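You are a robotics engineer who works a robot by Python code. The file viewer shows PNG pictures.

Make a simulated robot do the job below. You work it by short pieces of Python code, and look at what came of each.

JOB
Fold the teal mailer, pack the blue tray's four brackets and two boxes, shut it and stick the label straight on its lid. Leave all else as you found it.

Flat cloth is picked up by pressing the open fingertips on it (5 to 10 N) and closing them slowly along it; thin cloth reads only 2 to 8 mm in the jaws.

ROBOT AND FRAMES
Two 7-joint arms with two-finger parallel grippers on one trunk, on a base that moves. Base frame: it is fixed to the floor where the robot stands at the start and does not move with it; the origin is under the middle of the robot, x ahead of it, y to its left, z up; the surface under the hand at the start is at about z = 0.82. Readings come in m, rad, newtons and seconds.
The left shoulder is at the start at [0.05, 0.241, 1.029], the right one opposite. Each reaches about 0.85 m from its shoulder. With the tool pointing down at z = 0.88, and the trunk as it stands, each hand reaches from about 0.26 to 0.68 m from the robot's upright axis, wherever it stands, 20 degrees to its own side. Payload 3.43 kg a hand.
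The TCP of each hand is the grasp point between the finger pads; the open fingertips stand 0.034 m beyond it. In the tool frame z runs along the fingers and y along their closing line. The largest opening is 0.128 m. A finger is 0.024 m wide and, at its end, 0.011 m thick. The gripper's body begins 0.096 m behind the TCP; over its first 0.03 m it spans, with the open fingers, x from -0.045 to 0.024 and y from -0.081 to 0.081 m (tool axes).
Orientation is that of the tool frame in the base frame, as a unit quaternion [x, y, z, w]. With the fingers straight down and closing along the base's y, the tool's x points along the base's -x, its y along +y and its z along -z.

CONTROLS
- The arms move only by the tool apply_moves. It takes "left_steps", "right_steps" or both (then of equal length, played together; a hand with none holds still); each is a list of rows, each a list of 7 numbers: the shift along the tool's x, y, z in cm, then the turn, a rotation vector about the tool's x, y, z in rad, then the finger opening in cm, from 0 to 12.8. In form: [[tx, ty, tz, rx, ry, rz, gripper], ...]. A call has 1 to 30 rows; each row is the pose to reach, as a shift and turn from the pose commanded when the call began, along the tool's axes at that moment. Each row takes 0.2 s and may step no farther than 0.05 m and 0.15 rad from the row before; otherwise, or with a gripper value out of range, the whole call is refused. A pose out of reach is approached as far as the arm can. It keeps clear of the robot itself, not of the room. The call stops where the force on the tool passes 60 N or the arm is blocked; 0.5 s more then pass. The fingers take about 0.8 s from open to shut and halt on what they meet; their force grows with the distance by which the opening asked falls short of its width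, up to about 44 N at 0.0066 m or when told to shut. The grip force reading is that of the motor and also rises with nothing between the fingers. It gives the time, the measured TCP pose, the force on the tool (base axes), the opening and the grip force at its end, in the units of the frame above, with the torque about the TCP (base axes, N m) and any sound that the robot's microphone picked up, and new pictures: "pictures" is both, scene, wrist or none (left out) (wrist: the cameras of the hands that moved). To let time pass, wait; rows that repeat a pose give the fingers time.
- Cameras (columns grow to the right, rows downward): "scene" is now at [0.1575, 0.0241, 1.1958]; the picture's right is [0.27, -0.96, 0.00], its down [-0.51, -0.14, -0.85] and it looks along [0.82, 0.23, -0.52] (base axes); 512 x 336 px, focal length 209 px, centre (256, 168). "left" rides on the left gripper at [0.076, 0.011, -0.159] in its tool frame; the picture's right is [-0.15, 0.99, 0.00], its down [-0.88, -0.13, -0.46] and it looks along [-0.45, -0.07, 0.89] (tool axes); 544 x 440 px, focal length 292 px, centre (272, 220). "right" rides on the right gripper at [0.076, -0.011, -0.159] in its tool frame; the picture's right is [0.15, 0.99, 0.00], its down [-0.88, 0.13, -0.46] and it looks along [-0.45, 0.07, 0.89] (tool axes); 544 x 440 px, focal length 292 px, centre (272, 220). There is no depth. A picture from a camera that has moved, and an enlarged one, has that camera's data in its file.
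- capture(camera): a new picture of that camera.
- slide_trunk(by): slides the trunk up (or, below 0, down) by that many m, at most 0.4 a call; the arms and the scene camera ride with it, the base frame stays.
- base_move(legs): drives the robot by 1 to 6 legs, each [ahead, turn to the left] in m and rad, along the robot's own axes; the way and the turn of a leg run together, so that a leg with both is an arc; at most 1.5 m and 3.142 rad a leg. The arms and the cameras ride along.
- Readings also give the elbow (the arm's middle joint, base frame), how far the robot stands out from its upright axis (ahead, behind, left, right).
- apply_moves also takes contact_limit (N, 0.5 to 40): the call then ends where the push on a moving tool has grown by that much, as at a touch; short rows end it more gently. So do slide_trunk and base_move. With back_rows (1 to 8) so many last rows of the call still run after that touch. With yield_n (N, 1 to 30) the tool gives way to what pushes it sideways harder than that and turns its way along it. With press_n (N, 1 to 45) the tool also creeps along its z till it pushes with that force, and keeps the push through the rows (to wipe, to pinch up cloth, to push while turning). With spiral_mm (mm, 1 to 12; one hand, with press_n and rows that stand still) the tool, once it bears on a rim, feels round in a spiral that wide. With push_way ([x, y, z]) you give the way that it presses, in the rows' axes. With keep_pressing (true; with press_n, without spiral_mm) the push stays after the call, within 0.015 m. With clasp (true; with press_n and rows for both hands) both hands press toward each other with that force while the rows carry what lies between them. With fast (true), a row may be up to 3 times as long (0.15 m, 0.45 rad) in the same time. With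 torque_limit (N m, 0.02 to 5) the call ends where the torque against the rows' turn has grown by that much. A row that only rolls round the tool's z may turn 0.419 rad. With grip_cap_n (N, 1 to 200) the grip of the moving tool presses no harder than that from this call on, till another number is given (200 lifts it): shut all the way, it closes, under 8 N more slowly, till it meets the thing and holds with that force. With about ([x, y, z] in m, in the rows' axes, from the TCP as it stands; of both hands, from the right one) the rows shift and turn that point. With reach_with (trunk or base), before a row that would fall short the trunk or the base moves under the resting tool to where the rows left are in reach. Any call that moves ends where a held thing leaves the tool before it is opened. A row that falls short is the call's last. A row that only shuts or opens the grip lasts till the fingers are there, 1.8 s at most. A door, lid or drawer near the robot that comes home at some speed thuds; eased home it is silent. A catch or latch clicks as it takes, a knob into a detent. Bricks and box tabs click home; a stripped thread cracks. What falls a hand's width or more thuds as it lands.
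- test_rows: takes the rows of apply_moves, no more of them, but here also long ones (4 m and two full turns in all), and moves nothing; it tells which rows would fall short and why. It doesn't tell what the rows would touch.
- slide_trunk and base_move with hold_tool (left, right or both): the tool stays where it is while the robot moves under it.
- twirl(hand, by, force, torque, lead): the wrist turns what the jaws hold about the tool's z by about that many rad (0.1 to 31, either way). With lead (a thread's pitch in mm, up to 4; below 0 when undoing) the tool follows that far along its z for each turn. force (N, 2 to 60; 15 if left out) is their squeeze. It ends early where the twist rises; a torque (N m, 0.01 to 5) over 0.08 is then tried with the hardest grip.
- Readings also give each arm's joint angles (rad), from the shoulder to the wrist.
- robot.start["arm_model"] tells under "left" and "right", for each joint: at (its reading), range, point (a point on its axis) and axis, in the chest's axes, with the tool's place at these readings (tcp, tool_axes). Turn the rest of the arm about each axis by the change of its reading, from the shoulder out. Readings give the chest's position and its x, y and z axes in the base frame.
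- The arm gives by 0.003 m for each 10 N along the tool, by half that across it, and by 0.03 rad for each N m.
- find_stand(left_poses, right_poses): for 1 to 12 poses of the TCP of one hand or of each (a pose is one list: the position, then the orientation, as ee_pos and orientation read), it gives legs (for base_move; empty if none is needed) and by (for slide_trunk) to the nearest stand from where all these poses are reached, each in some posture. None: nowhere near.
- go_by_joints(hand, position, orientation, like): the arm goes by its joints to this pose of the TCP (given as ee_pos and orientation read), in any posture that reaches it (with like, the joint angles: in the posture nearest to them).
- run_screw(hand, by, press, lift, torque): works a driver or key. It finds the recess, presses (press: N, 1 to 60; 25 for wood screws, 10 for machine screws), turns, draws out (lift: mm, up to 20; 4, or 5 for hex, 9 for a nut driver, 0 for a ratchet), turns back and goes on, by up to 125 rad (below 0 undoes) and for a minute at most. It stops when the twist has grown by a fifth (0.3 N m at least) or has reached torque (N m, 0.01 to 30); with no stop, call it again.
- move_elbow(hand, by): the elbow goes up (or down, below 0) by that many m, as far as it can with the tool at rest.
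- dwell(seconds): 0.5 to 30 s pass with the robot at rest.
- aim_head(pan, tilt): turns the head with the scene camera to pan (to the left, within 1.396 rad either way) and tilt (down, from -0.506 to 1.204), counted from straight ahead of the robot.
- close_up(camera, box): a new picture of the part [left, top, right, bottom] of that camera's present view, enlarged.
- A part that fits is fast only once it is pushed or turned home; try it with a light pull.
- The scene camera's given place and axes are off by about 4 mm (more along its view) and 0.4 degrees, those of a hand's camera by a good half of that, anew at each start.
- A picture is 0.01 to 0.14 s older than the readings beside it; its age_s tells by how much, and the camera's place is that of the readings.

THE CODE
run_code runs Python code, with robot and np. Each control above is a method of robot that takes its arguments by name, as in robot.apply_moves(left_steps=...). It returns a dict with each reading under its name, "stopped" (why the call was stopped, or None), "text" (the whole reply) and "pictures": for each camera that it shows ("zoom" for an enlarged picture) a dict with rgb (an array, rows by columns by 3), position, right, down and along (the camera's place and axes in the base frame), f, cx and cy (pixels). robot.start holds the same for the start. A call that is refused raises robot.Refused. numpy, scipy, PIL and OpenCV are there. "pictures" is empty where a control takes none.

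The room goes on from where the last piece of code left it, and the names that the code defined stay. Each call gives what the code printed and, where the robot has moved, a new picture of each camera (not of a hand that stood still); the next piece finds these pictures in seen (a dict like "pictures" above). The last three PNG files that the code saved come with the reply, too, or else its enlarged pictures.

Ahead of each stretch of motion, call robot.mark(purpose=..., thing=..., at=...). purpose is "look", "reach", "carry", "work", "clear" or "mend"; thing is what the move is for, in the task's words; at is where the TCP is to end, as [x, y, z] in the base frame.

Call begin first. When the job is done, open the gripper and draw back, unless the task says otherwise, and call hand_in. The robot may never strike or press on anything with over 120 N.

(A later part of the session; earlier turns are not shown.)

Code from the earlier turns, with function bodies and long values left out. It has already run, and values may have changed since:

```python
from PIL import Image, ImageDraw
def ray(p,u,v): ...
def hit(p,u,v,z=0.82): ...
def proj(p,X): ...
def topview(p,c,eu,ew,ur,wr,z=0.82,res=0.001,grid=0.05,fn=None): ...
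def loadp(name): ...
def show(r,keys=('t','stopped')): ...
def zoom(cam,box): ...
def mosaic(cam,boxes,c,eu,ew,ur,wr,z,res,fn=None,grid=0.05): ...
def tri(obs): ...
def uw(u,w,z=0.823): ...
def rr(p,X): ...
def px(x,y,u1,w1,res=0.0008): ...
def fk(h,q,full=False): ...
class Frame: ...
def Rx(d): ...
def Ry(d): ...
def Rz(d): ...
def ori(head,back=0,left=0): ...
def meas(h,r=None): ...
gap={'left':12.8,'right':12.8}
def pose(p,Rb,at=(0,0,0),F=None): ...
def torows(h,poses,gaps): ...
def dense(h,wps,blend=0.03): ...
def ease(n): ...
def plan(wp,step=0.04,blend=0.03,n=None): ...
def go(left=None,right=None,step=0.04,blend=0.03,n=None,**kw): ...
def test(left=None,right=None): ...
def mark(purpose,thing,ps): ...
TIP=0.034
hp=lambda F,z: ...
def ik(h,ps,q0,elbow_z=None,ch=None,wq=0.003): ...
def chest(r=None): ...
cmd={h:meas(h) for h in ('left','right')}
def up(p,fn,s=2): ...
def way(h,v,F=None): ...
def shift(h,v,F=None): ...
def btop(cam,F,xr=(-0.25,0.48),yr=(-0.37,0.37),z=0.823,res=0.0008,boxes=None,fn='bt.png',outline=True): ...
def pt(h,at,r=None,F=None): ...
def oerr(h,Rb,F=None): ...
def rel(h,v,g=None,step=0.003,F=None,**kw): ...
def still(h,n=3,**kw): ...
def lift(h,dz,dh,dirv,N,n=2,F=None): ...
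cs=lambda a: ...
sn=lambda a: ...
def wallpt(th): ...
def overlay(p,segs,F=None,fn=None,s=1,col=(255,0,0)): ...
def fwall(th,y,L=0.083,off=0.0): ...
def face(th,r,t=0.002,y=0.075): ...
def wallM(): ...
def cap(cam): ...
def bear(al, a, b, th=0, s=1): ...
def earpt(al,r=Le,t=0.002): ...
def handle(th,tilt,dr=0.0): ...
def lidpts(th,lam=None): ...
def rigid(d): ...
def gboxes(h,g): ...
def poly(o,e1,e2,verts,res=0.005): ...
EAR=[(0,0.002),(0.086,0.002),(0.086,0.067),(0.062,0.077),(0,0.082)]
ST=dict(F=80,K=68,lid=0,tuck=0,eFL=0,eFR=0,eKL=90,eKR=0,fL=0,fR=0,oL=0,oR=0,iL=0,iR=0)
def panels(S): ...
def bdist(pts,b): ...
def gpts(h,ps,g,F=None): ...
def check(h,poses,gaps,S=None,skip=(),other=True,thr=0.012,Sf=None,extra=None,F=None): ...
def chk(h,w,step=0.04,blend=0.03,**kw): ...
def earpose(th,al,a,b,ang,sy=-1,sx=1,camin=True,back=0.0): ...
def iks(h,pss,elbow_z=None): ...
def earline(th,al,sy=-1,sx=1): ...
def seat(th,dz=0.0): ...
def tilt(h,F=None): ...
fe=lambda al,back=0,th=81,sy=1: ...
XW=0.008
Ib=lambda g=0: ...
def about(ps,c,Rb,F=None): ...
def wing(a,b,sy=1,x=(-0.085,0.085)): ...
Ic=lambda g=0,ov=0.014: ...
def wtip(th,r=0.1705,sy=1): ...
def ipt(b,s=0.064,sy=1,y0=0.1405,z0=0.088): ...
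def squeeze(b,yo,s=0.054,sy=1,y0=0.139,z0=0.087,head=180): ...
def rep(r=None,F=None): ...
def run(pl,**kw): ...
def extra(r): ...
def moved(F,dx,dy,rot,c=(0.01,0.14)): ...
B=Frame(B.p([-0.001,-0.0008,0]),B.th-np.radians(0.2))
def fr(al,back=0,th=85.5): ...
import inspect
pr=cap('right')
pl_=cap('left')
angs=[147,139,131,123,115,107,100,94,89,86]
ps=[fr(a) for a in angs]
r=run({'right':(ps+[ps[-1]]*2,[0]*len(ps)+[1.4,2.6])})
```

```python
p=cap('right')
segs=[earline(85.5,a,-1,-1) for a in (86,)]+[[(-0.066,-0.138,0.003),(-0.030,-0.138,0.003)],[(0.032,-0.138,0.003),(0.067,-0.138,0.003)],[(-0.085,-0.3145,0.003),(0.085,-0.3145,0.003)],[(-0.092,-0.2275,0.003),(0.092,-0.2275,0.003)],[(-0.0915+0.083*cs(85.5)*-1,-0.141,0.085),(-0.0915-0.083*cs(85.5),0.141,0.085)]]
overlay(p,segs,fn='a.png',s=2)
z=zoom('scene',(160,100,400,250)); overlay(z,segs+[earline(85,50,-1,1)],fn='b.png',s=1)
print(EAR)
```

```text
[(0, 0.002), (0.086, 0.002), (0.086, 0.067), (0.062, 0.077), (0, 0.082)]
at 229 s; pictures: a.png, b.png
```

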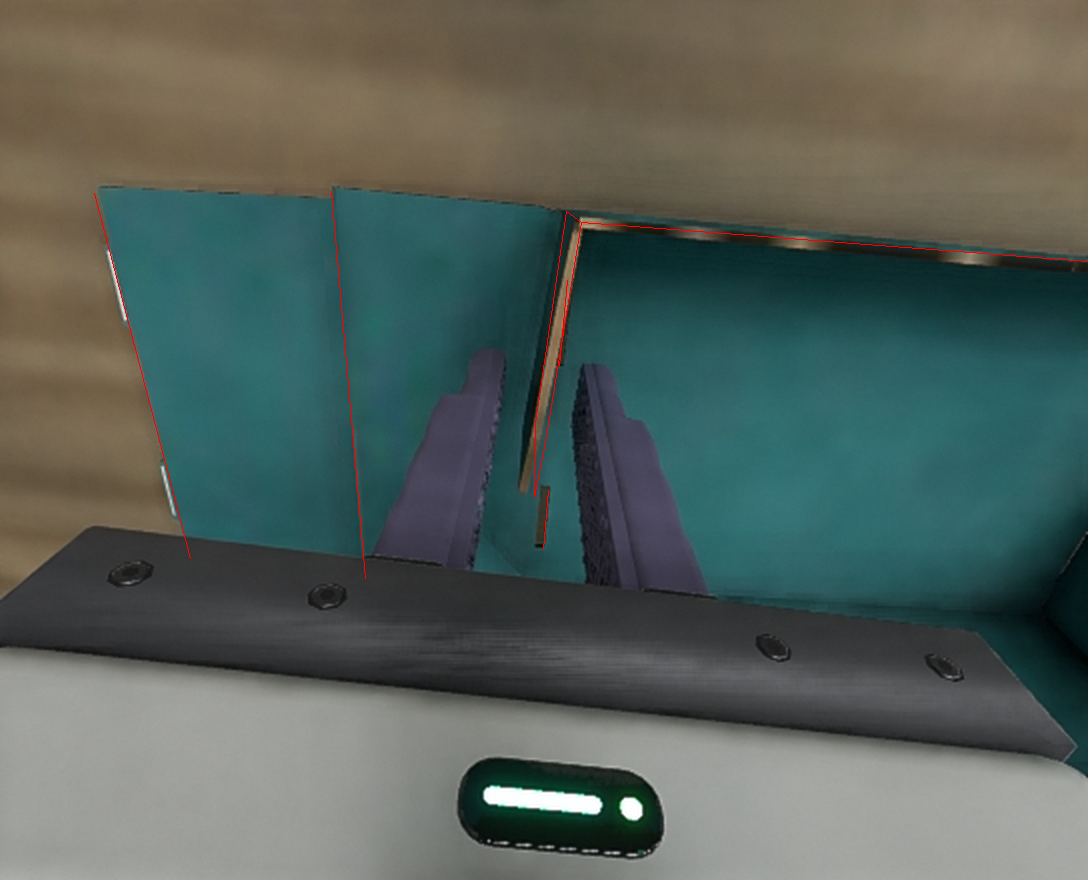

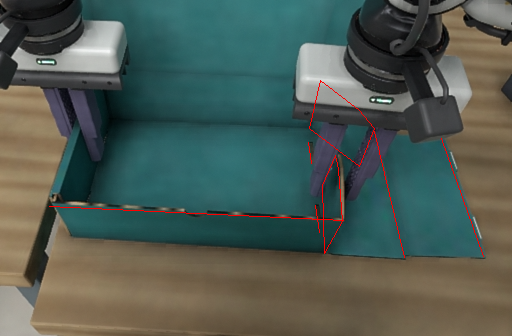

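```python
ST['eFR']=84
RB=ori(180,back=20)
def kpost(al,off=0.0,z=0.048,r=0.064):
    ea=np.array([-sn(al),-cs(al),0]); m=np.array([-cs(al),sn(al),0])
    c=np.array([0.0955,-0.141,z])+r*ea-m*(0.012*abs(m[0])+0.011*abs(m[1])+0.0015+off)
    return pose(c,RB,(0,0,TIP))
p1=fr(86,0.055)
k0=kpost(50,0.02)
k0u=(k0[0]-k0[1][:,2]*0.06,k0[1])
w=[(p1,2.6),(k0u,0),(k0,0)]
chk('right',w,blend=0.02)
print(B.inv(k0[0]+k0[1][:,2]*TIP))
arc=[kpost(a) for a in (52,64,76,88,100,112,124,136,146,152,154)]
SS=lambda i:dict(ST,eKR=(52,64,76,88,100,112,124,136,146,152,154)[i])
check('right',arc,[0]*len(arc),Sf=SS)
for a,ps in zip((52,64,76,88,100,112,124,136,146,152,154),arc):
    P=panels(dict(ST,eKR=a))['eKR']; loc=(P@B.R.T+B.o-ps[0])@ps[1]
    print(a,round(min(bdist(loc,b) for b in gboxes('right',0).values()),4),end='; ')
print(iks('right',[p1,k0u,k0]+arc))
```

```text
right 13 rows; near: {'eFR/f-': (0.0095, 0), 'eFR/F-': (0.0111, 0), 'eKR/F+': (0.0078, 12)}
[ 0.07066764 -0.21097227  0.048     ]
right 11 rows; near: {'eKR/f+': (-0.0034, 0), 'eKR/f-': (0.0026, 0), 'eKR/F+': (-0.001, 0), 'eKR/F-': (0.0026, 0)}
52 -0.0034; 64 -0.0019; 76 -0.0003; 88 0.0005; 100 0.002; 112 0.003; 124 0.0028; 136 0.0028; 146 0.003; 152 0.0032; 154 0.003;    [ 1.51  0.58 -1.32  1.87 -1.56  1.78 -1.78] 0.0 0.0 [ 0.32 -0.4  -0.01]
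   [ 1.51  0.79 -1.35  1.95 -1.87  1.6  -2.01] 0.0 0.0 [ 0.28 -0.45 -0.01]
   [ 1.41  0.77 -1.42  1.87 -1.98  1.49 -2.04] 0.0 0.0 [ 0.28 -0.44 -0.03]
   [ 1.41  0.75 -1.42  1.92 -1.99  1.51 -1.97] 0.0 0.0 [ 0.29 -0.44 -0.04]
   [ 1.41  0.73 -1.43  1.96 -1.99  1.53 -1.92] 0.0 0.0 [ 0.29 -0.43 -0.04]
   [ 1.41  0.7  -1.43  1.98 -2.    1.55 -1.88] 0.0 0.0 [ 0.3  -0.43 -0.04]
   [ 1.41  0.66 -1.43  1.98 -2.01  1.57 -1.84] 0.0 0.0 [ 0.3  -0.42 -0.04]
   [ 1.41  0.62 -1.44  1.97 -2.01  1.58 -1.81] 0.0 0.0 [ 0.31 -0.41 -0.04]
   [ 1.42  0.58 -1.44  1.95 -2.01  1.59 -1.79] 0.0 0.0 [ 0.32 -0.4  -0.04]
   [ 1.42  0.54 -1.44  1.92 -2.02  1.59 -1.78] 0.0 0.0 [ 0.32 -0.38 -0.04]
   [ 1.42  0.5  -1.45  1.88 -2.02  1.59 -1.78] 0.0 0.0 [ 0.33 -0.37 -0.04]
   [ 1.42  0.46 -1.45  1.84 -2.02  1.59 -1.79] 0.0 0.0 [ 0.33 -0.36 -0.04]
   [ 1.43  0.44 -1.45  1.81 -2.02  1.58 -1.8 ] 0.0 0.0 [ 0.34 -0.36 -0.04]
   [ 1.43  0.44 -1.45  1.8  -2.02  1.58 -1.8 ] 0.0 0.0 [ 0.34 -0.35 -0.04]
None
at 229 s; pictures: none, as the robot has not moved
```

```python
mark('reach','right back ear of the teal mailer',k0)
r=go(right=w,blend=0.02,step=0.04)
if r['stopped'] is None and np.linalg.norm(r['right_force'])<3:
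    A=(46,58,72,86,100,114,128,140,149,154,156)
    arc=[kpost(a,0.006 if a==46 else 0) for a in A]
    mark('work','right back ear of the teal mailer',arc[-1])
    r=run({'right':(arc,[0]*len(arc))}); rep(r)
```

```text
t 231.4 stopped: None
 l box [11.1, 141.2, 61.4] F [-2.4, -0.1, 19.7] T [0.1, 0.17, -0.19] gap 0.0093 gf 25.9 q [1.45, 0.65, -1.48, 1.7, 1.48, -1.6, 1.03]
 r box [59.2, -211.8, 77.4] F [-0.5, 0.8, -0.5] T [-0.02, 0.0, 0.02] gap 0.0051 gf 0.1 q [1.39, 0.77, -1.4, 1.87, -2.0, 1.48, -2.04]
t 234.6 stopped: None
 l box [11.1, 141.2, 61.4] F [-2.2, -0.5, 18.6] T [0.11, 0.17, -0.13] gap 0.0093 gf 25.8 q [1.45, 0.65, -1.48, 1.7, 1.48, -1.6, 1.03]
 r box [42.6, -91.2, 79.8] F [-1.1, 1.0, 1.0] T [-0.02, 0.01, -0.03] gap 0.0000 gf 16.1 q [1.41, 0.44, -1.44, 1.8, -2.04, 1.59, -1.8]
at 235 s; pictures: scene, right
```

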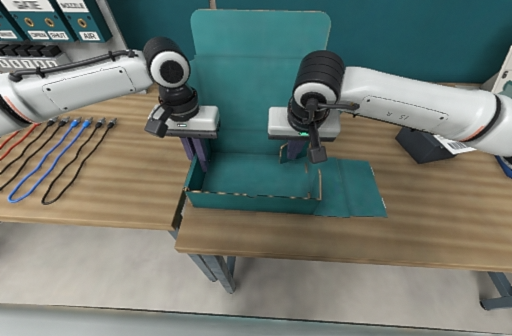

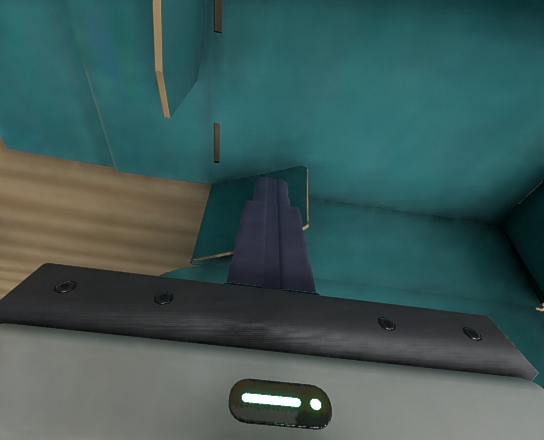

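```python
p=cap('right')
im=overlay(p,[earline(85,154,-1,1)],s=2)
dr=ImageDraw.Draw(im)
for a,c in ((148,(0,255,0)),(160,(255,255,0))):
    dr.line([tuple(proj(p,B.p(x))*2) for x in earline(85,a,-1,1)],fill=c)
dr.line([tuple(proj(p,B.p(x))*2) for x in earline(85.5,84,-1,-1)],fill=(255,0,0))
im.save('a.png')
```

```text
at 235 s; pictures: a.png
```

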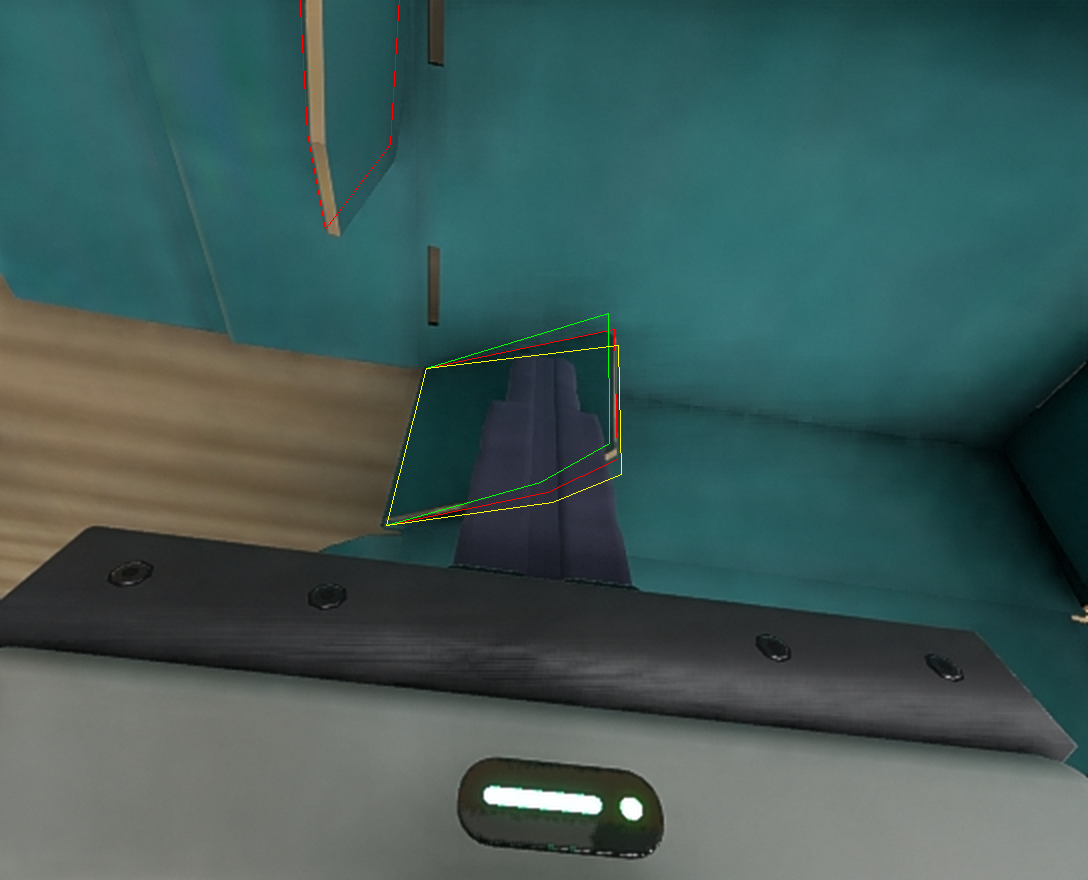

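```python
import linecache
ks=[k for k in linecache.cache.keys() if not k.endswith('.py') or 'piece' in k or 'code' in k]
print(ks[:5],ks[-5:],len(ks))
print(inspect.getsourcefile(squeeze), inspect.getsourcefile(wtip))
```

```text
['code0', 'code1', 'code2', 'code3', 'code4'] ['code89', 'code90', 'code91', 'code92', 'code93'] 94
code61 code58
at 235 s; pictures: none, as the robot has not moved
```

```python
Jb=lambda g=0:(0,g/200+0.011,TIP)
Jc=lambda g=0,ov=0.014:(0,g/200+0.011,TIP-ov)
oWr=ori(180,left=-16)
print((B.R.T@pose([0,0,0],oWr)[1])[:,1].round(2))
r=robot.dwell(seconds=2.3); last=r
A=(150,140,126,112,98,84)
arc=[kpost(a) for a in A]
w=[(x,0) for x in arc]+[(pose([0.025,-0.20,0.048],ori(180,back=14,left=-4),(0,0,TIP)),0),(pose([XW,-0.325,0.045],oWr,Jb()),0),(pose([XW,-0.332,0.028],oWr,Jb()),0)]
ST['eKR']=86
mark('reach','right side wall of the teal mailer',pose([XW,-0.317,0.0085],oWr,Jb()))
go(right=w,blend=0.008,step=0.03)
p=cap('right')
overlay(p,wing(0,0,-1),fn='a.png',s=2)
overlay(zoom('scene',(260,110,400,230)),wing(0,0,-1)+[earline(85,86,-1,1),earline(85.5,85,-1,-1)],fn='b.png',s=2)
```

```text
[0.   0.96 0.28]
t 239.7 stopped: None
 l box [11.2, 141.2, 61.4] F [-2.1, 0.8, 18.8] T [0.08, 0.21, -0.16] gap 0.0093 gf 25.7 q [1.45, 0.65, -1.48, 1.7, 1.48, -1.6, 1.03]
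 r box [6.1, -352.8, 55.9] F [-0.1, -1.0, 0.1] T [-0.02, 0.01, 0.02] gap 0.0000 gf 16.1 q [1.25, 1.14, -1.26, 1.64, -1.45, 1.46, -2.67]
at 240 s; pictures: scene, right, a.png, b.png
```

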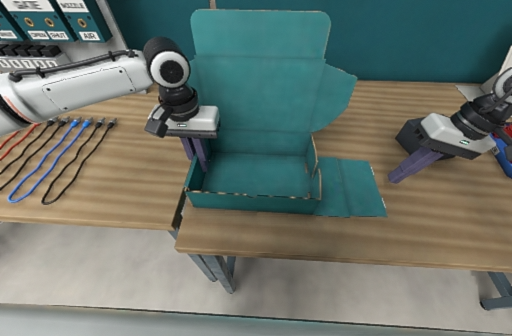

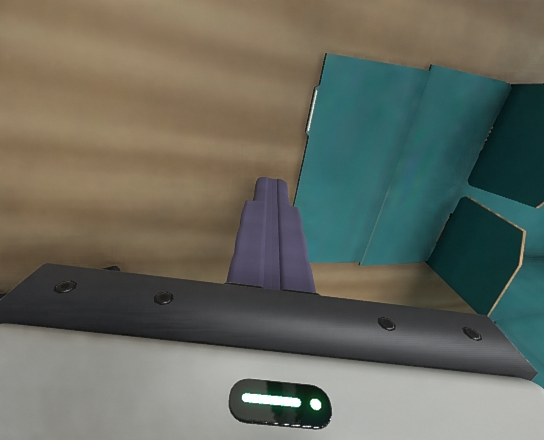

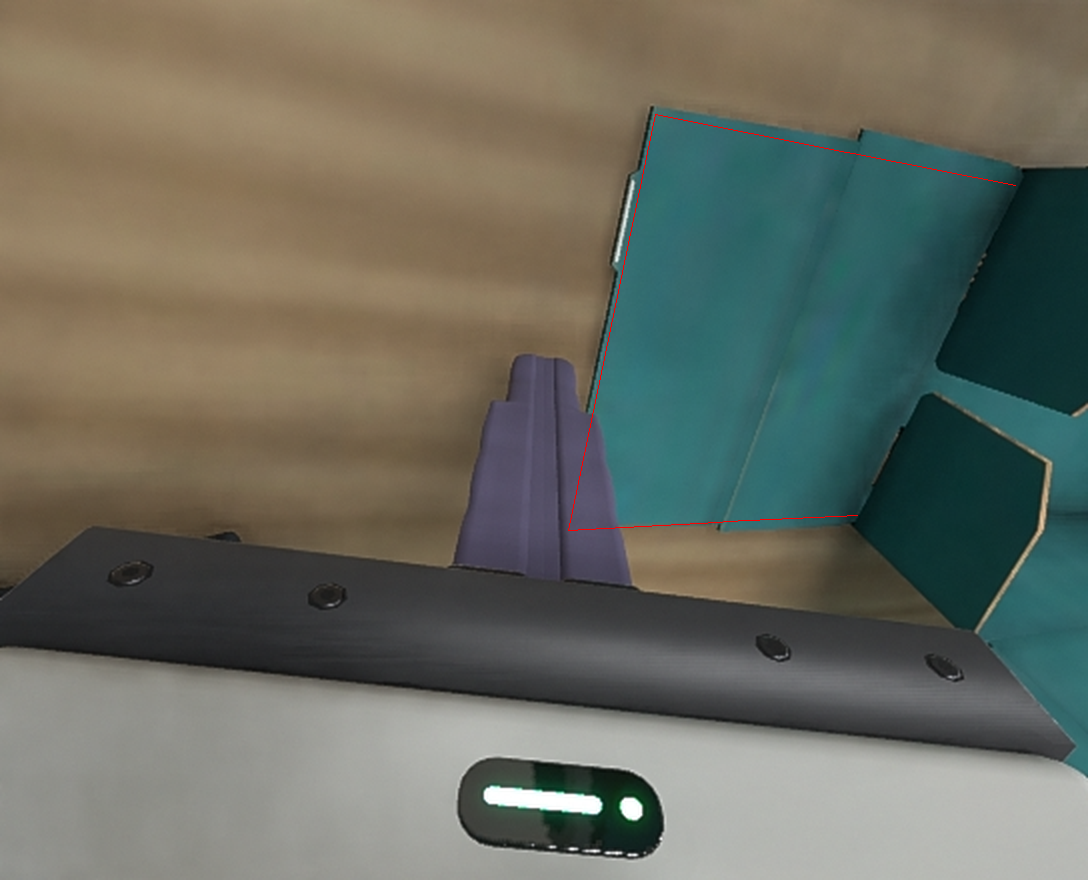

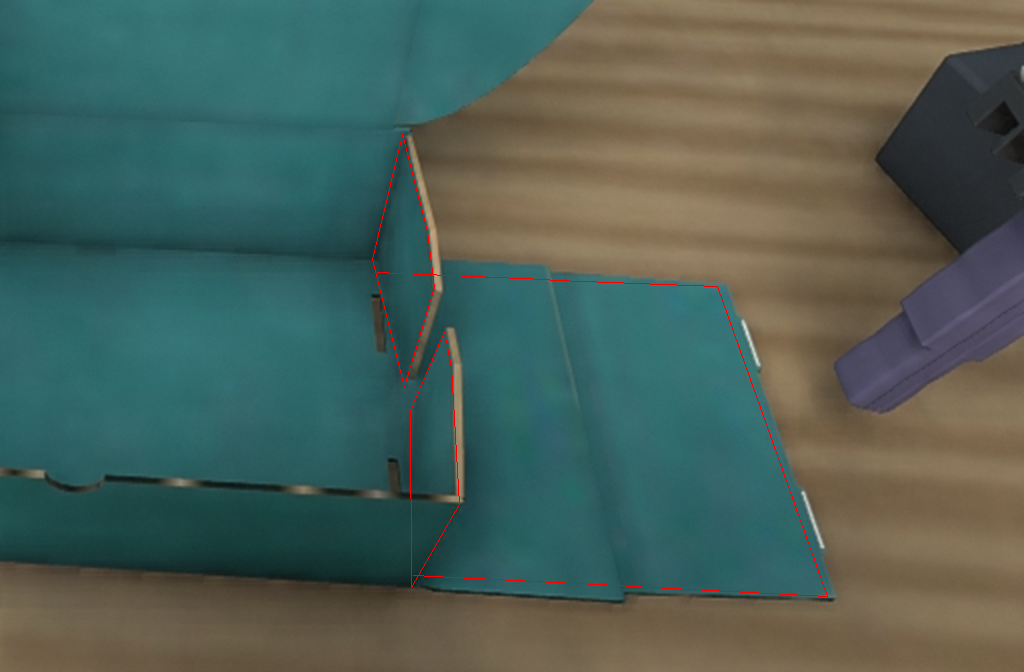

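```python
ST.update(eKR=85,eFR=85)
print(B.inv(cmd['left'][0]))
cL=[0.011,0.146,0.002]
ps=[about(cmd['left'],cL,Rx(-a)) for a in (1,2.2,3.4,4.2,4.2)]
mark('work','teal mailer',ps[-1])
run({'left':(ps,[0]*5)},press_n=20,push_way=way('left',[0,0,-1]),keep_pressing=True); rep(); print(tilt('left'))
mk=[[[x,-0.3145,z]] for x in (-0.085,0.085) for z in (0.003,0.013,0.023,0.033)]
overlay(zoom('scene',(330,140,420,230)),mk,fn='a.png',s=2)
overlay(cap('right'),mk,fn='b.png',s=1)
```

```text
[0.01058227 0.1405794  0.0599    ]
t 240.9 stopped: None
 l box [11.3, 143.8, 59.9] F [-3.4, 0.2, 19.7] T [0.18, 0.0, -0.2] gap 0.0093 gf 25.8 q [1.43, 0.7, -1.45, 1.71, 1.5, -1.56, 0.99]
 r box [6.0, -352.8, 56.4] F [0.6, -0.4, -0.8] T [-0.01, -0.02, 0.01] gap 0.0000 gf 16.3 q [1.25, 1.14, -1.26, 1.64, -1.45, 1.46, -2.67]
(0.1, 4.1)
at 241 s; pictures: scene, left, a.png, b.png
```

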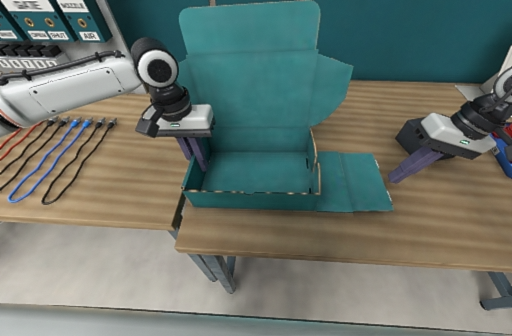

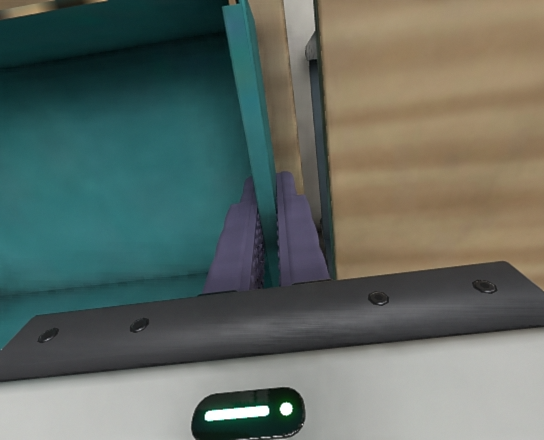

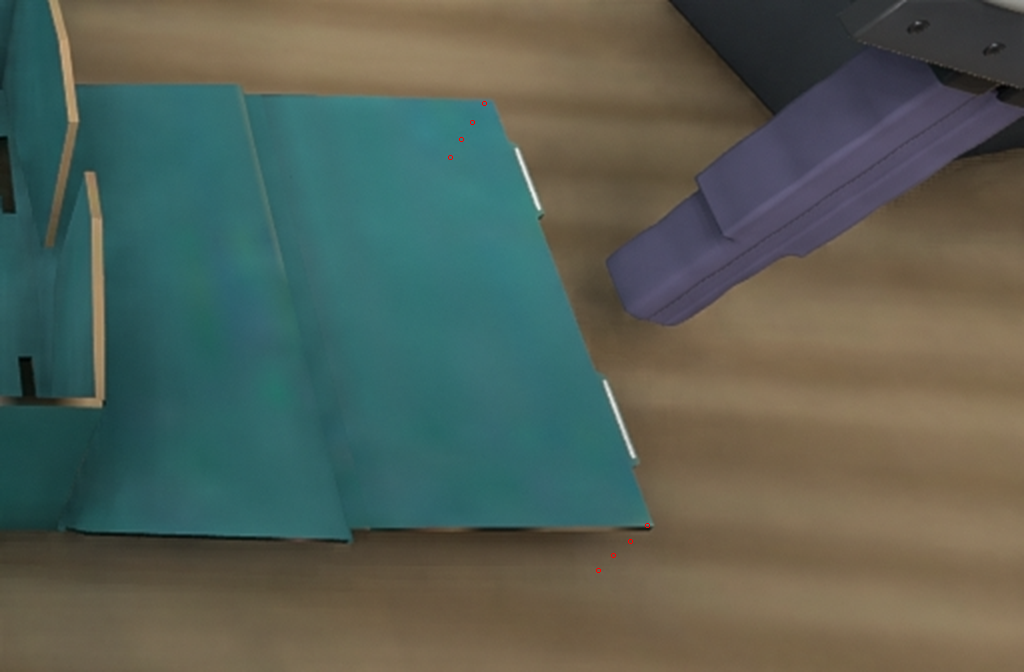

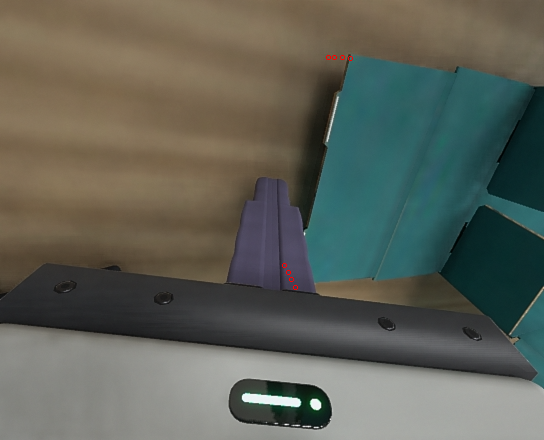

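```python
tg=pose([XW,-0.317,0.0165],oWr,Jb())
mark('reach','right side wall of the teal mailer',tg)
go(right=[(tg,0)],step=0.012)
rel('right',[0,0.012,0],step=0.003,contact_limit=2)
print(pt('right',Jb()),pt('right',Jc()))
```

```text
t 241.7 stopped: None
 l box [11.4, 143.8, 59.9] F [-2.2, -1.0, 20.5] T [0.19, 0.05, -0.2] gap 0.0093 gf 26.4 q [1.42, 0.7, -1.45, 1.71, 1.5, -1.55, 0.99]
 r box [7.8, -336.9, 43.9] F [0.1, 0.2, 0.2] T [-0.05, 0.02, -0.03] gap 0.0000 gf 16.2 q [1.25, 1.12, -1.3, 1.66, -1.47, 1.42, -2.63]
t 243.3 stopped: None
 l box [11.5, 143.9, 59.9] F [-3.1, 0.4, 19.3] T [0.17, 0.04, -0.16] gap 0.0093 gf 26.0 q [1.42, 0.7, -1.45, 1.71, 1.5, -1.55, 0.99]
 r box [6.2, -327.4, 44.3] F [0.7, -1.9, -0.4] T [-0.01, 0.02, -0.03] gap 0.0000 gf 16.1 q [1.25, 1.1, -1.3, 1.67, -1.48, 1.42, -2.6]
[   6.2 -307.4   14.7] [   6.2 -311.3   28.2]
at 243 s; pictures: scene, right
```

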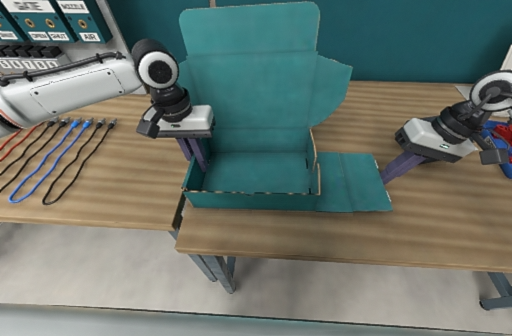

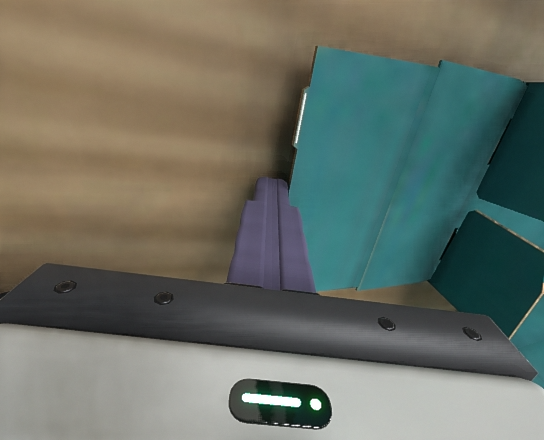

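```python
mark('work','right side wall of the teal mailer',pose(wtip(50,0.167,-1),ori(180,left=-5),Jc()))
run({'right':([shift('right',[0,0.0025,0.003])],[0])})
ps=[about(cmd['left'],cL,Rx(a)) for a in (1.3,2.7,3.9,4.2,4.2)]
run({'left':(ps,[0]*5)},press_n=26,push_way=way('left',[0,0,-1]),keep_pressing=True); rep(); print(tilt('left'),pt('right',Jc()))
overlay(zoom('scene',(300,120,420,230)),wing(10,0,-1),fn='a.png',s=1)
if np.linalg.norm(last['right_force'])>1.2:
    ps=[pose(wtip(t,r,-1),ori(180,left=-l),Jc()) for t,r,l in ((12,0.1685,16),(15,0.168,16),(19,0.1675,16),(25,0.167,15),(31,0.167,13),(37,0.167,11),(43,0.167,8),(48,0.167,6),(50,0.167,5))]
    run({'right':(ps,[0]*len(ps))},contact_limit=14); rep()
    overlay(zoom('scene',(260,90,460,222)),wing(50,0,-1),fn='b.png',s=2)
```

```text
t 245.1 stopped: None
 l box [11.4, 140.5, 60.7] F [-2.1, 2.5, 25.3] T [0.09, 0.04, -0.21] gap 0.0093 gf 26.1 q [1.44, 0.65, -1.47, 1.7, 1.47, -1.6, 1.03]
 r box [7.8, -324.6, 47.0] F [1.2, -3.2, 0.3] T [-0.05, -0.01, -0.08] gap 0.0000 gf 16.0 q [1.25, 1.1, -1.3, 1.68, -1.48, 1.42, -2.59]
(0.6, 0.0) [   7.9 -308.4   30.8]
t 250.4 stopped: None
 l box [11.4, 140.4, 60.7] F [-2.0, 2.0, 25.5] T [0.14, 0.06, -0.18] gap 0.0093 gf 26.0 q [1.44, 0.65, -1.47, 1.7, 1.47, -1.6, 1.03]
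 r box [6.4, -266.0, 146.0] F [1.6, -3.1, 1.4] T [-0.02, -0.04, -0.04] gap 0.0000 gf 16.0 q [1.49, 0.88, -1.27, 1.75, -1.52, 1.74, -2.26]
at 250 s; pictures: scene, right, left, a.png, b.png
```

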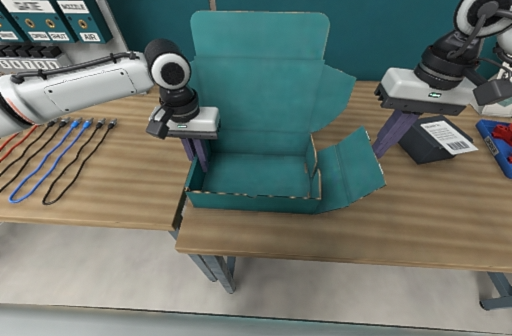

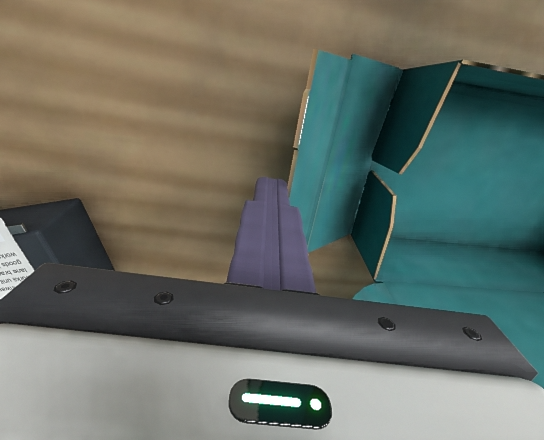

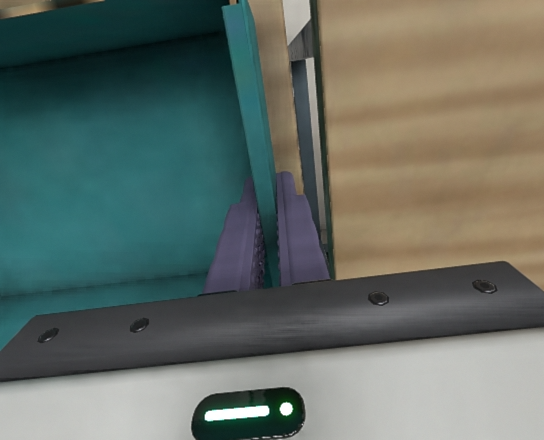

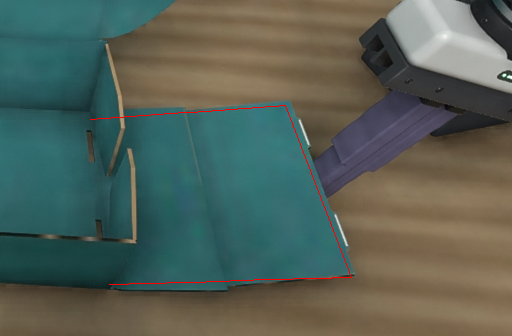

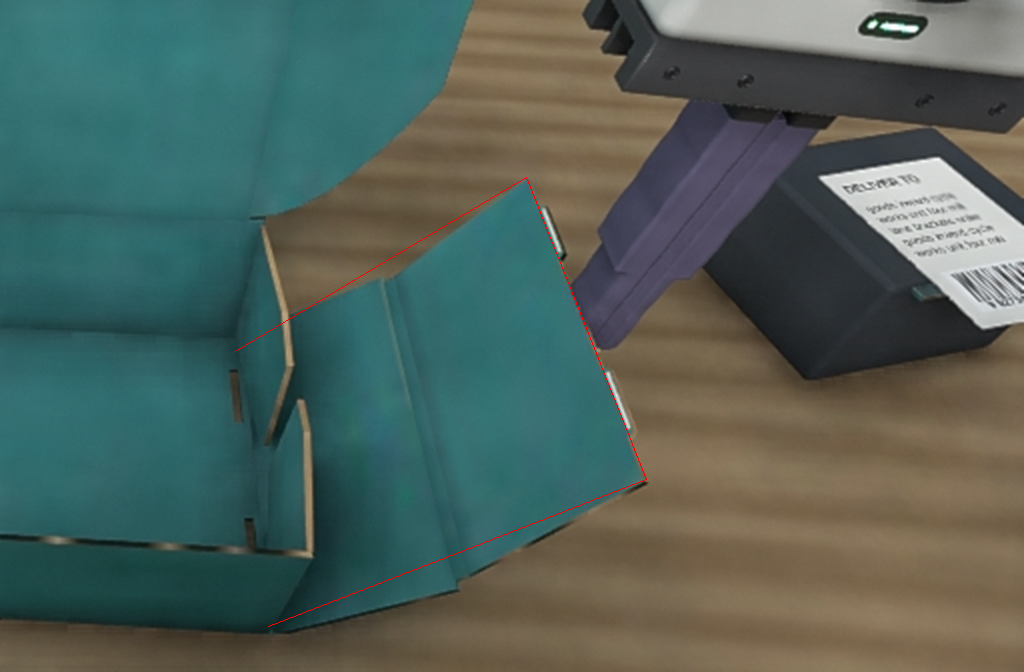

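```python
G=7.5
sq=((54,0.167,4,0),(60,0.167,2,1.2),(66,0.167,0,2.7),(72,0.167,0,4.2),(78,0.166,0,5.7),(84,0.165,0,7),(89,0.164,0,G),(93,0.163,0,G),(95,0.163,0,G))
ps=[pose(wtip(t,r,-1),ori(180,left=-l),Jc(g)) for t,r,l,g in sq]; gs=[s[3] for s in sq]
ps2=[pose(ipt(b,sy=-1),ori(180),Jb(G)) for b in (17,25,33,41,48,50)]
print([ (B.inv(p[0])*1000).round(0).tolist() for p in ps[-2:]+ps2])
check('right',ps+ps2,gs+[G]*6,skip=('oR','iR'))
mark('work','right side wall of the teal mailer',ps[-1])
run({'right':(ps+[ps[-1]],gs+[G])},grip_cap_n=200); rep(); print(pt('right',Jb(G)))
overlay(zoom('scene',[230,80,430,230]),wing(88,14,-1),fn='b.png',s=2)
overlay(cap('right'),wing(88,14,-1),fn='a.png',s=2)
```

```text
[[8.0, -185.0, 185.0], [8.0, -179.0, 185.0], [8.0, -172.0, 184.0], [8.0, -164.0, 181.0], [8.0, -156.0, 177.0], [8.0, -149.0, 172.0], [8.0, -143.0, 166.0], [8.0, -141.0, 165.0]]
right 15 rows; near: {}
t 253.5 stopped: None
 l box [11.5, 140.3, 60.7] F [-0.9, 1.6, 28.6] T [0.16, 0.11, -0.19] gap 0.0093 gf 25.5 q [1.44, 0.65, -1.48, 1.7, 1.47, -1.59, 1.03]
 r box [7.7, -180.0, 183.8] F [-1.6, -0.4, 0.3] T [0.03, 0.03, 0.04] gap 0.0747 gf 0.0 q [1.66, 0.61, -1.38, 1.66, -1.47, 1.81, -2.06]
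[   7.9 -131.4  149.9]
at 254 s; pictures: scene, right, b.png, a.png
```

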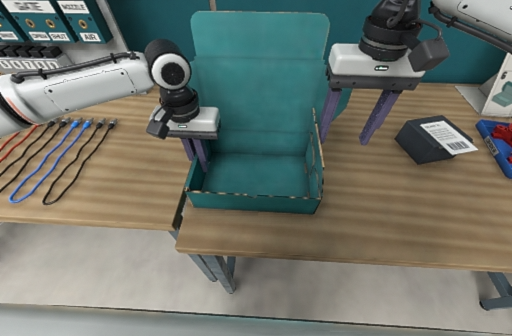

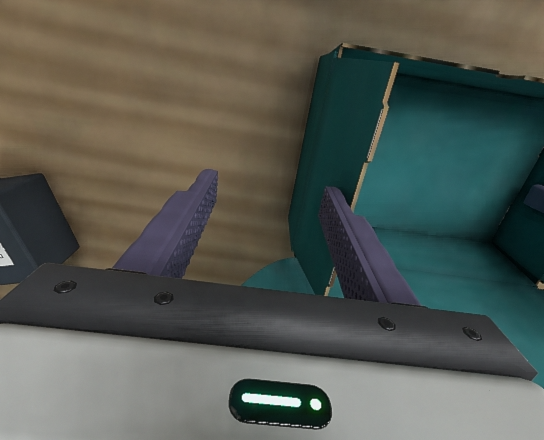

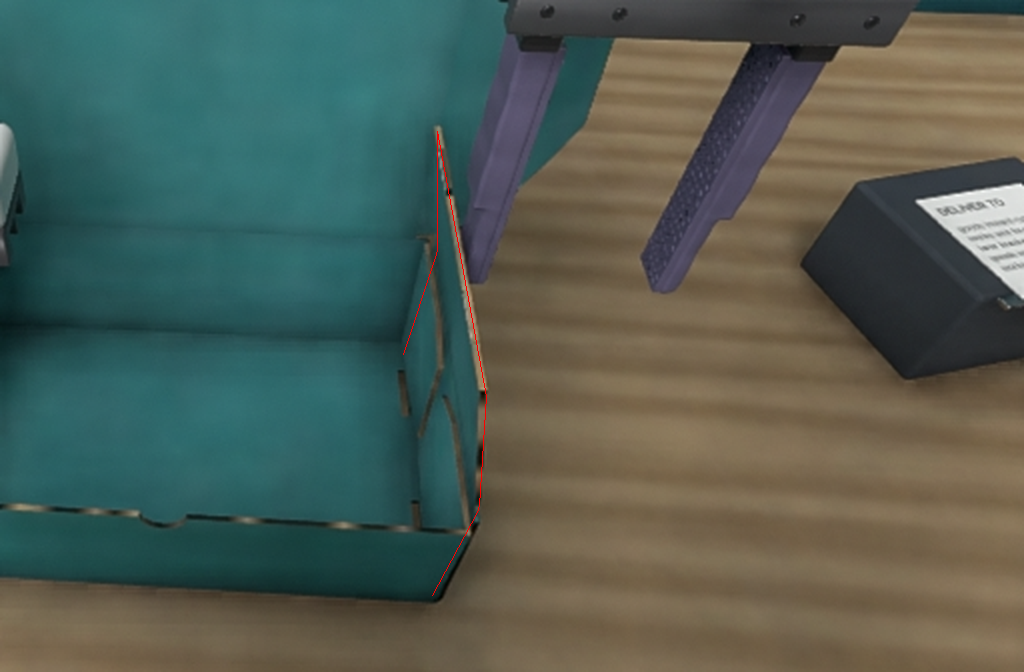

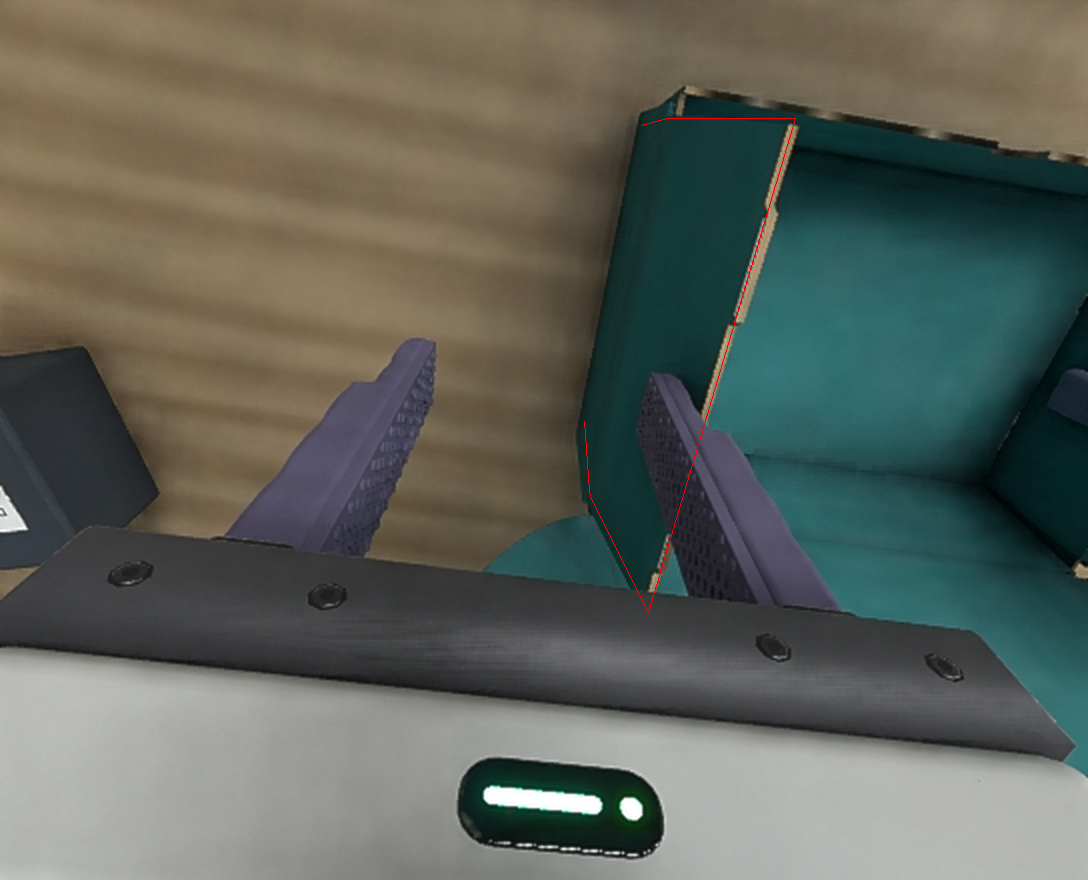

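```python
ps=[pose(ipt(b,sy=-1),ori(180),Jb(G)) for b in (17,25,33,41,49)]+[pose(ipt(b,y0=0.140,sy=-1),ori(180),Jb(G)) for b in (57,66,75,84,90)]; gs=[G]*len(ps)
for b,yo in ((98,0.157),(106,0.152),(114,0.149),(120,0.148),(120,0.148)):
    p_,g_=squeeze(b,yo,sy=-1); ps.append(p_); gs.append(g_)
print(np.round(gs,1)); check('right',ps,gs,skip=('oR','iR'))
mark('work','right inner wall of the teal mailer',ps[-1])
run({'right':(ps,gs)}); rep(); print(pt('right',(0,gap['right']/200,TIP)))
overlay(zoom('scene',[230,110,390,230]),wing(90,120,-1),fn='b.png',s=2)
overlay(cap('right'),wing(90,120,-1),fn='a.png',s=2)
```

```text
[7.5 7.5 7.5 7.5 7.5 7.5 7.5 7.5 7.5 7.5 7.2 6.5 6.  5.7 5.7]
right 15 rows; near: {'eKR/f-': (0.0, 13), 'eFR/f-': (0.0067, 13)}
t 256.7 stopped: None
 l box [11.5, 140.3, 60.6] F [-1.0, 1.4, 27.4] T [0.14, 0.07, -0.21] gap 0.0093 gf 25.8 q [1.44, 0.65, -1.48, 1.7, 1.47, -1.59, 1.03]
 r box [7.0, -121.0, 95.6] F [-0.2, -0.7, 3.2] T [0.12, 0.04, 0.02] gap 0.0568 gf 0.8 q [1.52, 0.48, -1.47, 1.65, -1.61, 1.64, -1.96]
[  7.1 -92.3  61.9]
at 257 s; pictures: scene, right, b.png, a.png
```

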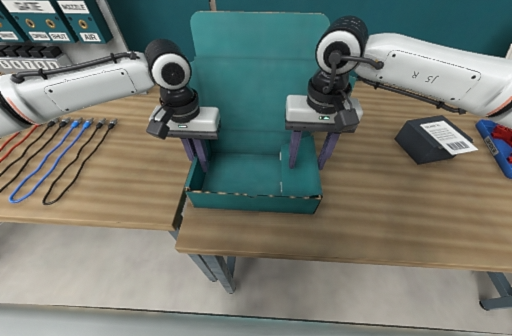

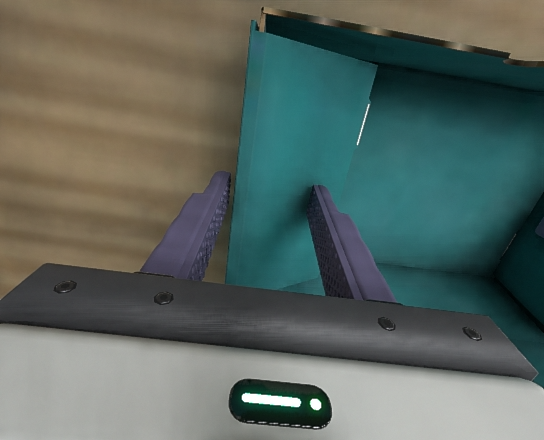

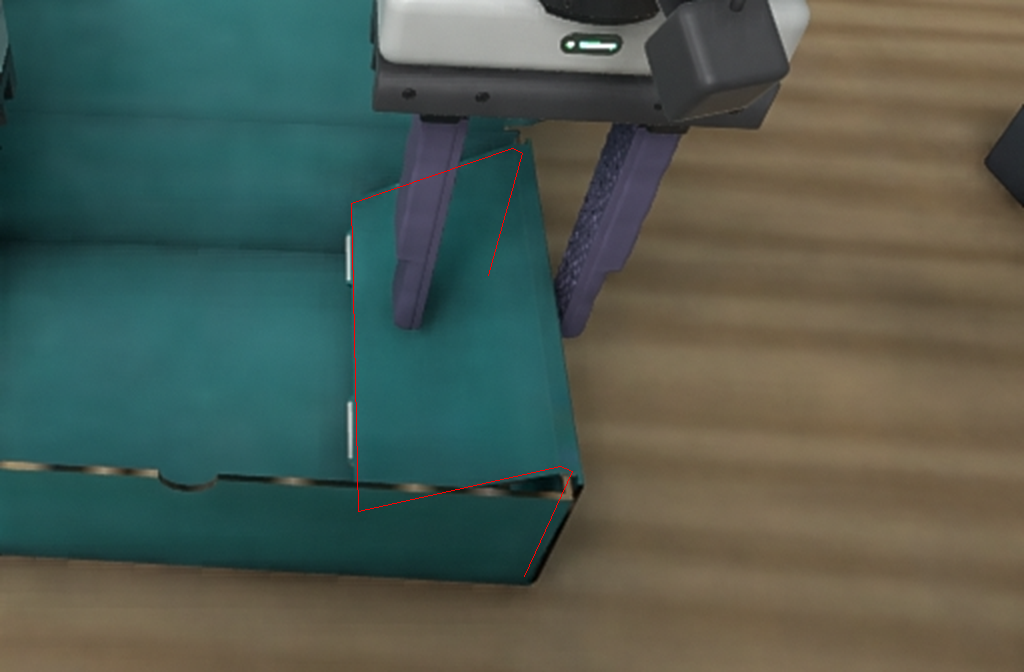

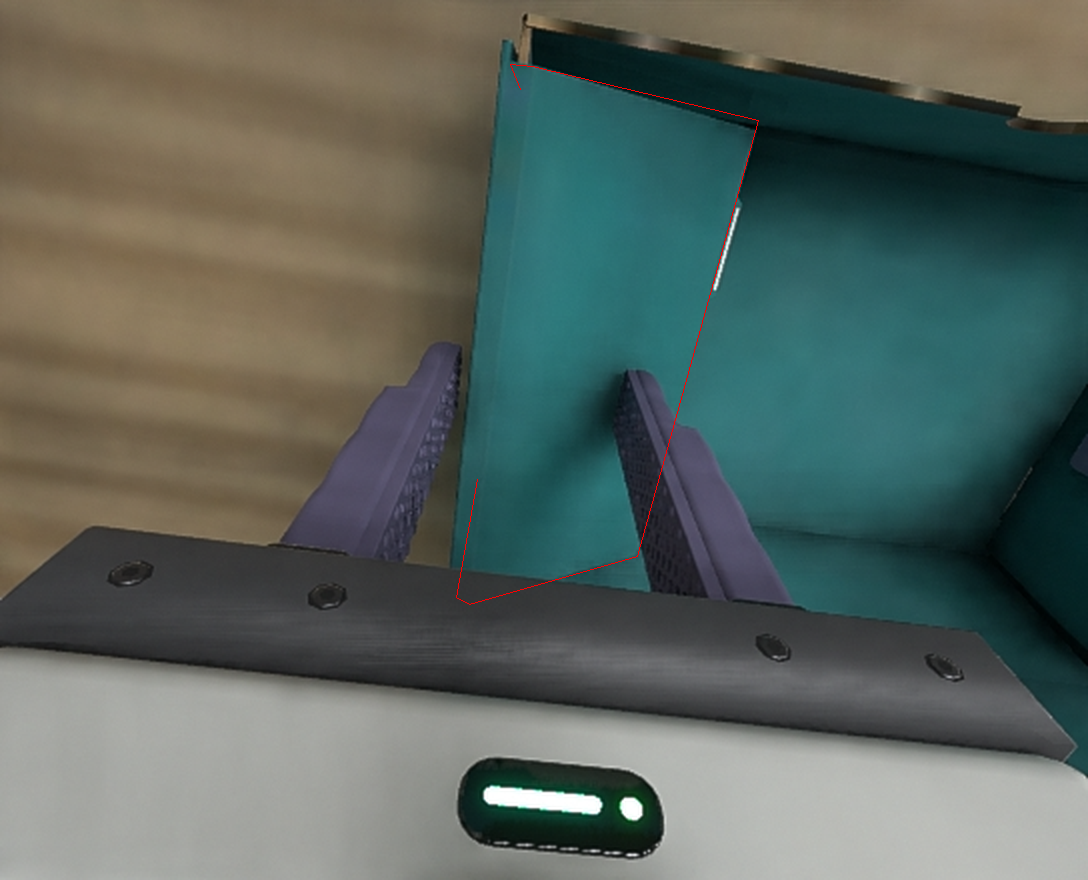

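```python
ps=[];gs=[]
for b,yo in ((128,0.1475),(137,0.147),(146,0.147),(154,0.147),(160,0.147)):
    p_,g_=squeeze(b,yo,s=0.055,y0=0.137,sy=-1); ps.append(p_); gs.append(g_)
zt=B.inv(ps[-1][0])[2]
ps+=[pose([XW,-(0.1465-g/200),zt-dz],ori(180)) for g,dz in ((2.3,0.003),(1.7,0.006),(1.3,0.008),(1.1,0.009),(1.1,0.009))]; gs+=[2.3,1.7,1.3,1.0,0.9]
print(np.round(gs,1),zt)
mark('work','right inner wall of the teal mailer',ps[-1])
r=run({'right':(ps,gs)}); rep(); print(r['text'])
up(zoom('scene',[280,140,340,220]),'a.png',2)
up(zoom('right',[470,200,540,290]),'b.png',2)
up(cap('left'),'c.png',2)
```

```text
[5.5 4.9 4.2 3.6 3.1 2.3 1.7 1.3 1.  0.9] 0.07000094614342633
t 258.7 stopped: None
 l box [11.5, 140.5, 60.6] F [-0.0, -1.2, 24.3] T [0.11, 0.22, -0.21] gap 0.0093 gf 25.8 q [1.44, 0.65, -1.48, 1.7, 1.47, -1.59, 1.03]
 r box [7.2, -135.1, 68.1] F [-0.6, 7.0, 15.8] T [0.6, 0.23, -0.14] gap 0.0186 gf 35.3 q [1.46, 0.55, -1.48, 1.68, -1.65, 1.58, -2.0]
t: 258.7
left_ee_pos: [0.8697, 0.4544, 0.8806]
left_orientation: [0.196, 0.981, -0.002, 0.004]
left_force: [-0.5, -1.1, 24.3]
left_still pressing with: 26
left_torque: [0.19, 0.16, -0.21]
left_finger_gap: 0.0093
left_grip_force: 25.8
left_joint angles: [1.443, 0.651, -1.478, 1.698, 1.47, -1.592, 1.031]
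left_elbow: [0.8065, 0.7468, 1.1134]
right_ee_pos: [0.7596, 0.2017, 0.8881]
right_orientation: [0.197, 0.98, 0.018, 0.005]
right_force: [2.1, 6.7, 15.8]
right_torque: [0.64, -0.02, -0.14]
right_finger_gap: 0.0186
right_grip_force: 35.3
right_joint angles: [1.461, 0.545, -1.482, 1.679, -1.646, 1.578, -2.004]
right_elbow: [0.5229, 0.0033, 1.1099]
right joints allow a turn about the tool's z of: [5.061, -0.873]
trunk travel left (down, up): [-0.309, 0.092]
robot x, y, heading: [0.3673, 0.4843, -0.384]
stands out: [0.52, 0.28, 0.477, 0.446]
chest position: [0.3661, 0.4823, 1.1404]
chest axes: [[0.9263, -0.3767, 0.0031], [0.3767, 0.9263, -0.0003], [-0.0027, 0.0014, 1.0]]
head pan, tilt: [0.049, 0.901]
at 259 s; pictures: scene, right, a.png, b.png, c.png
```

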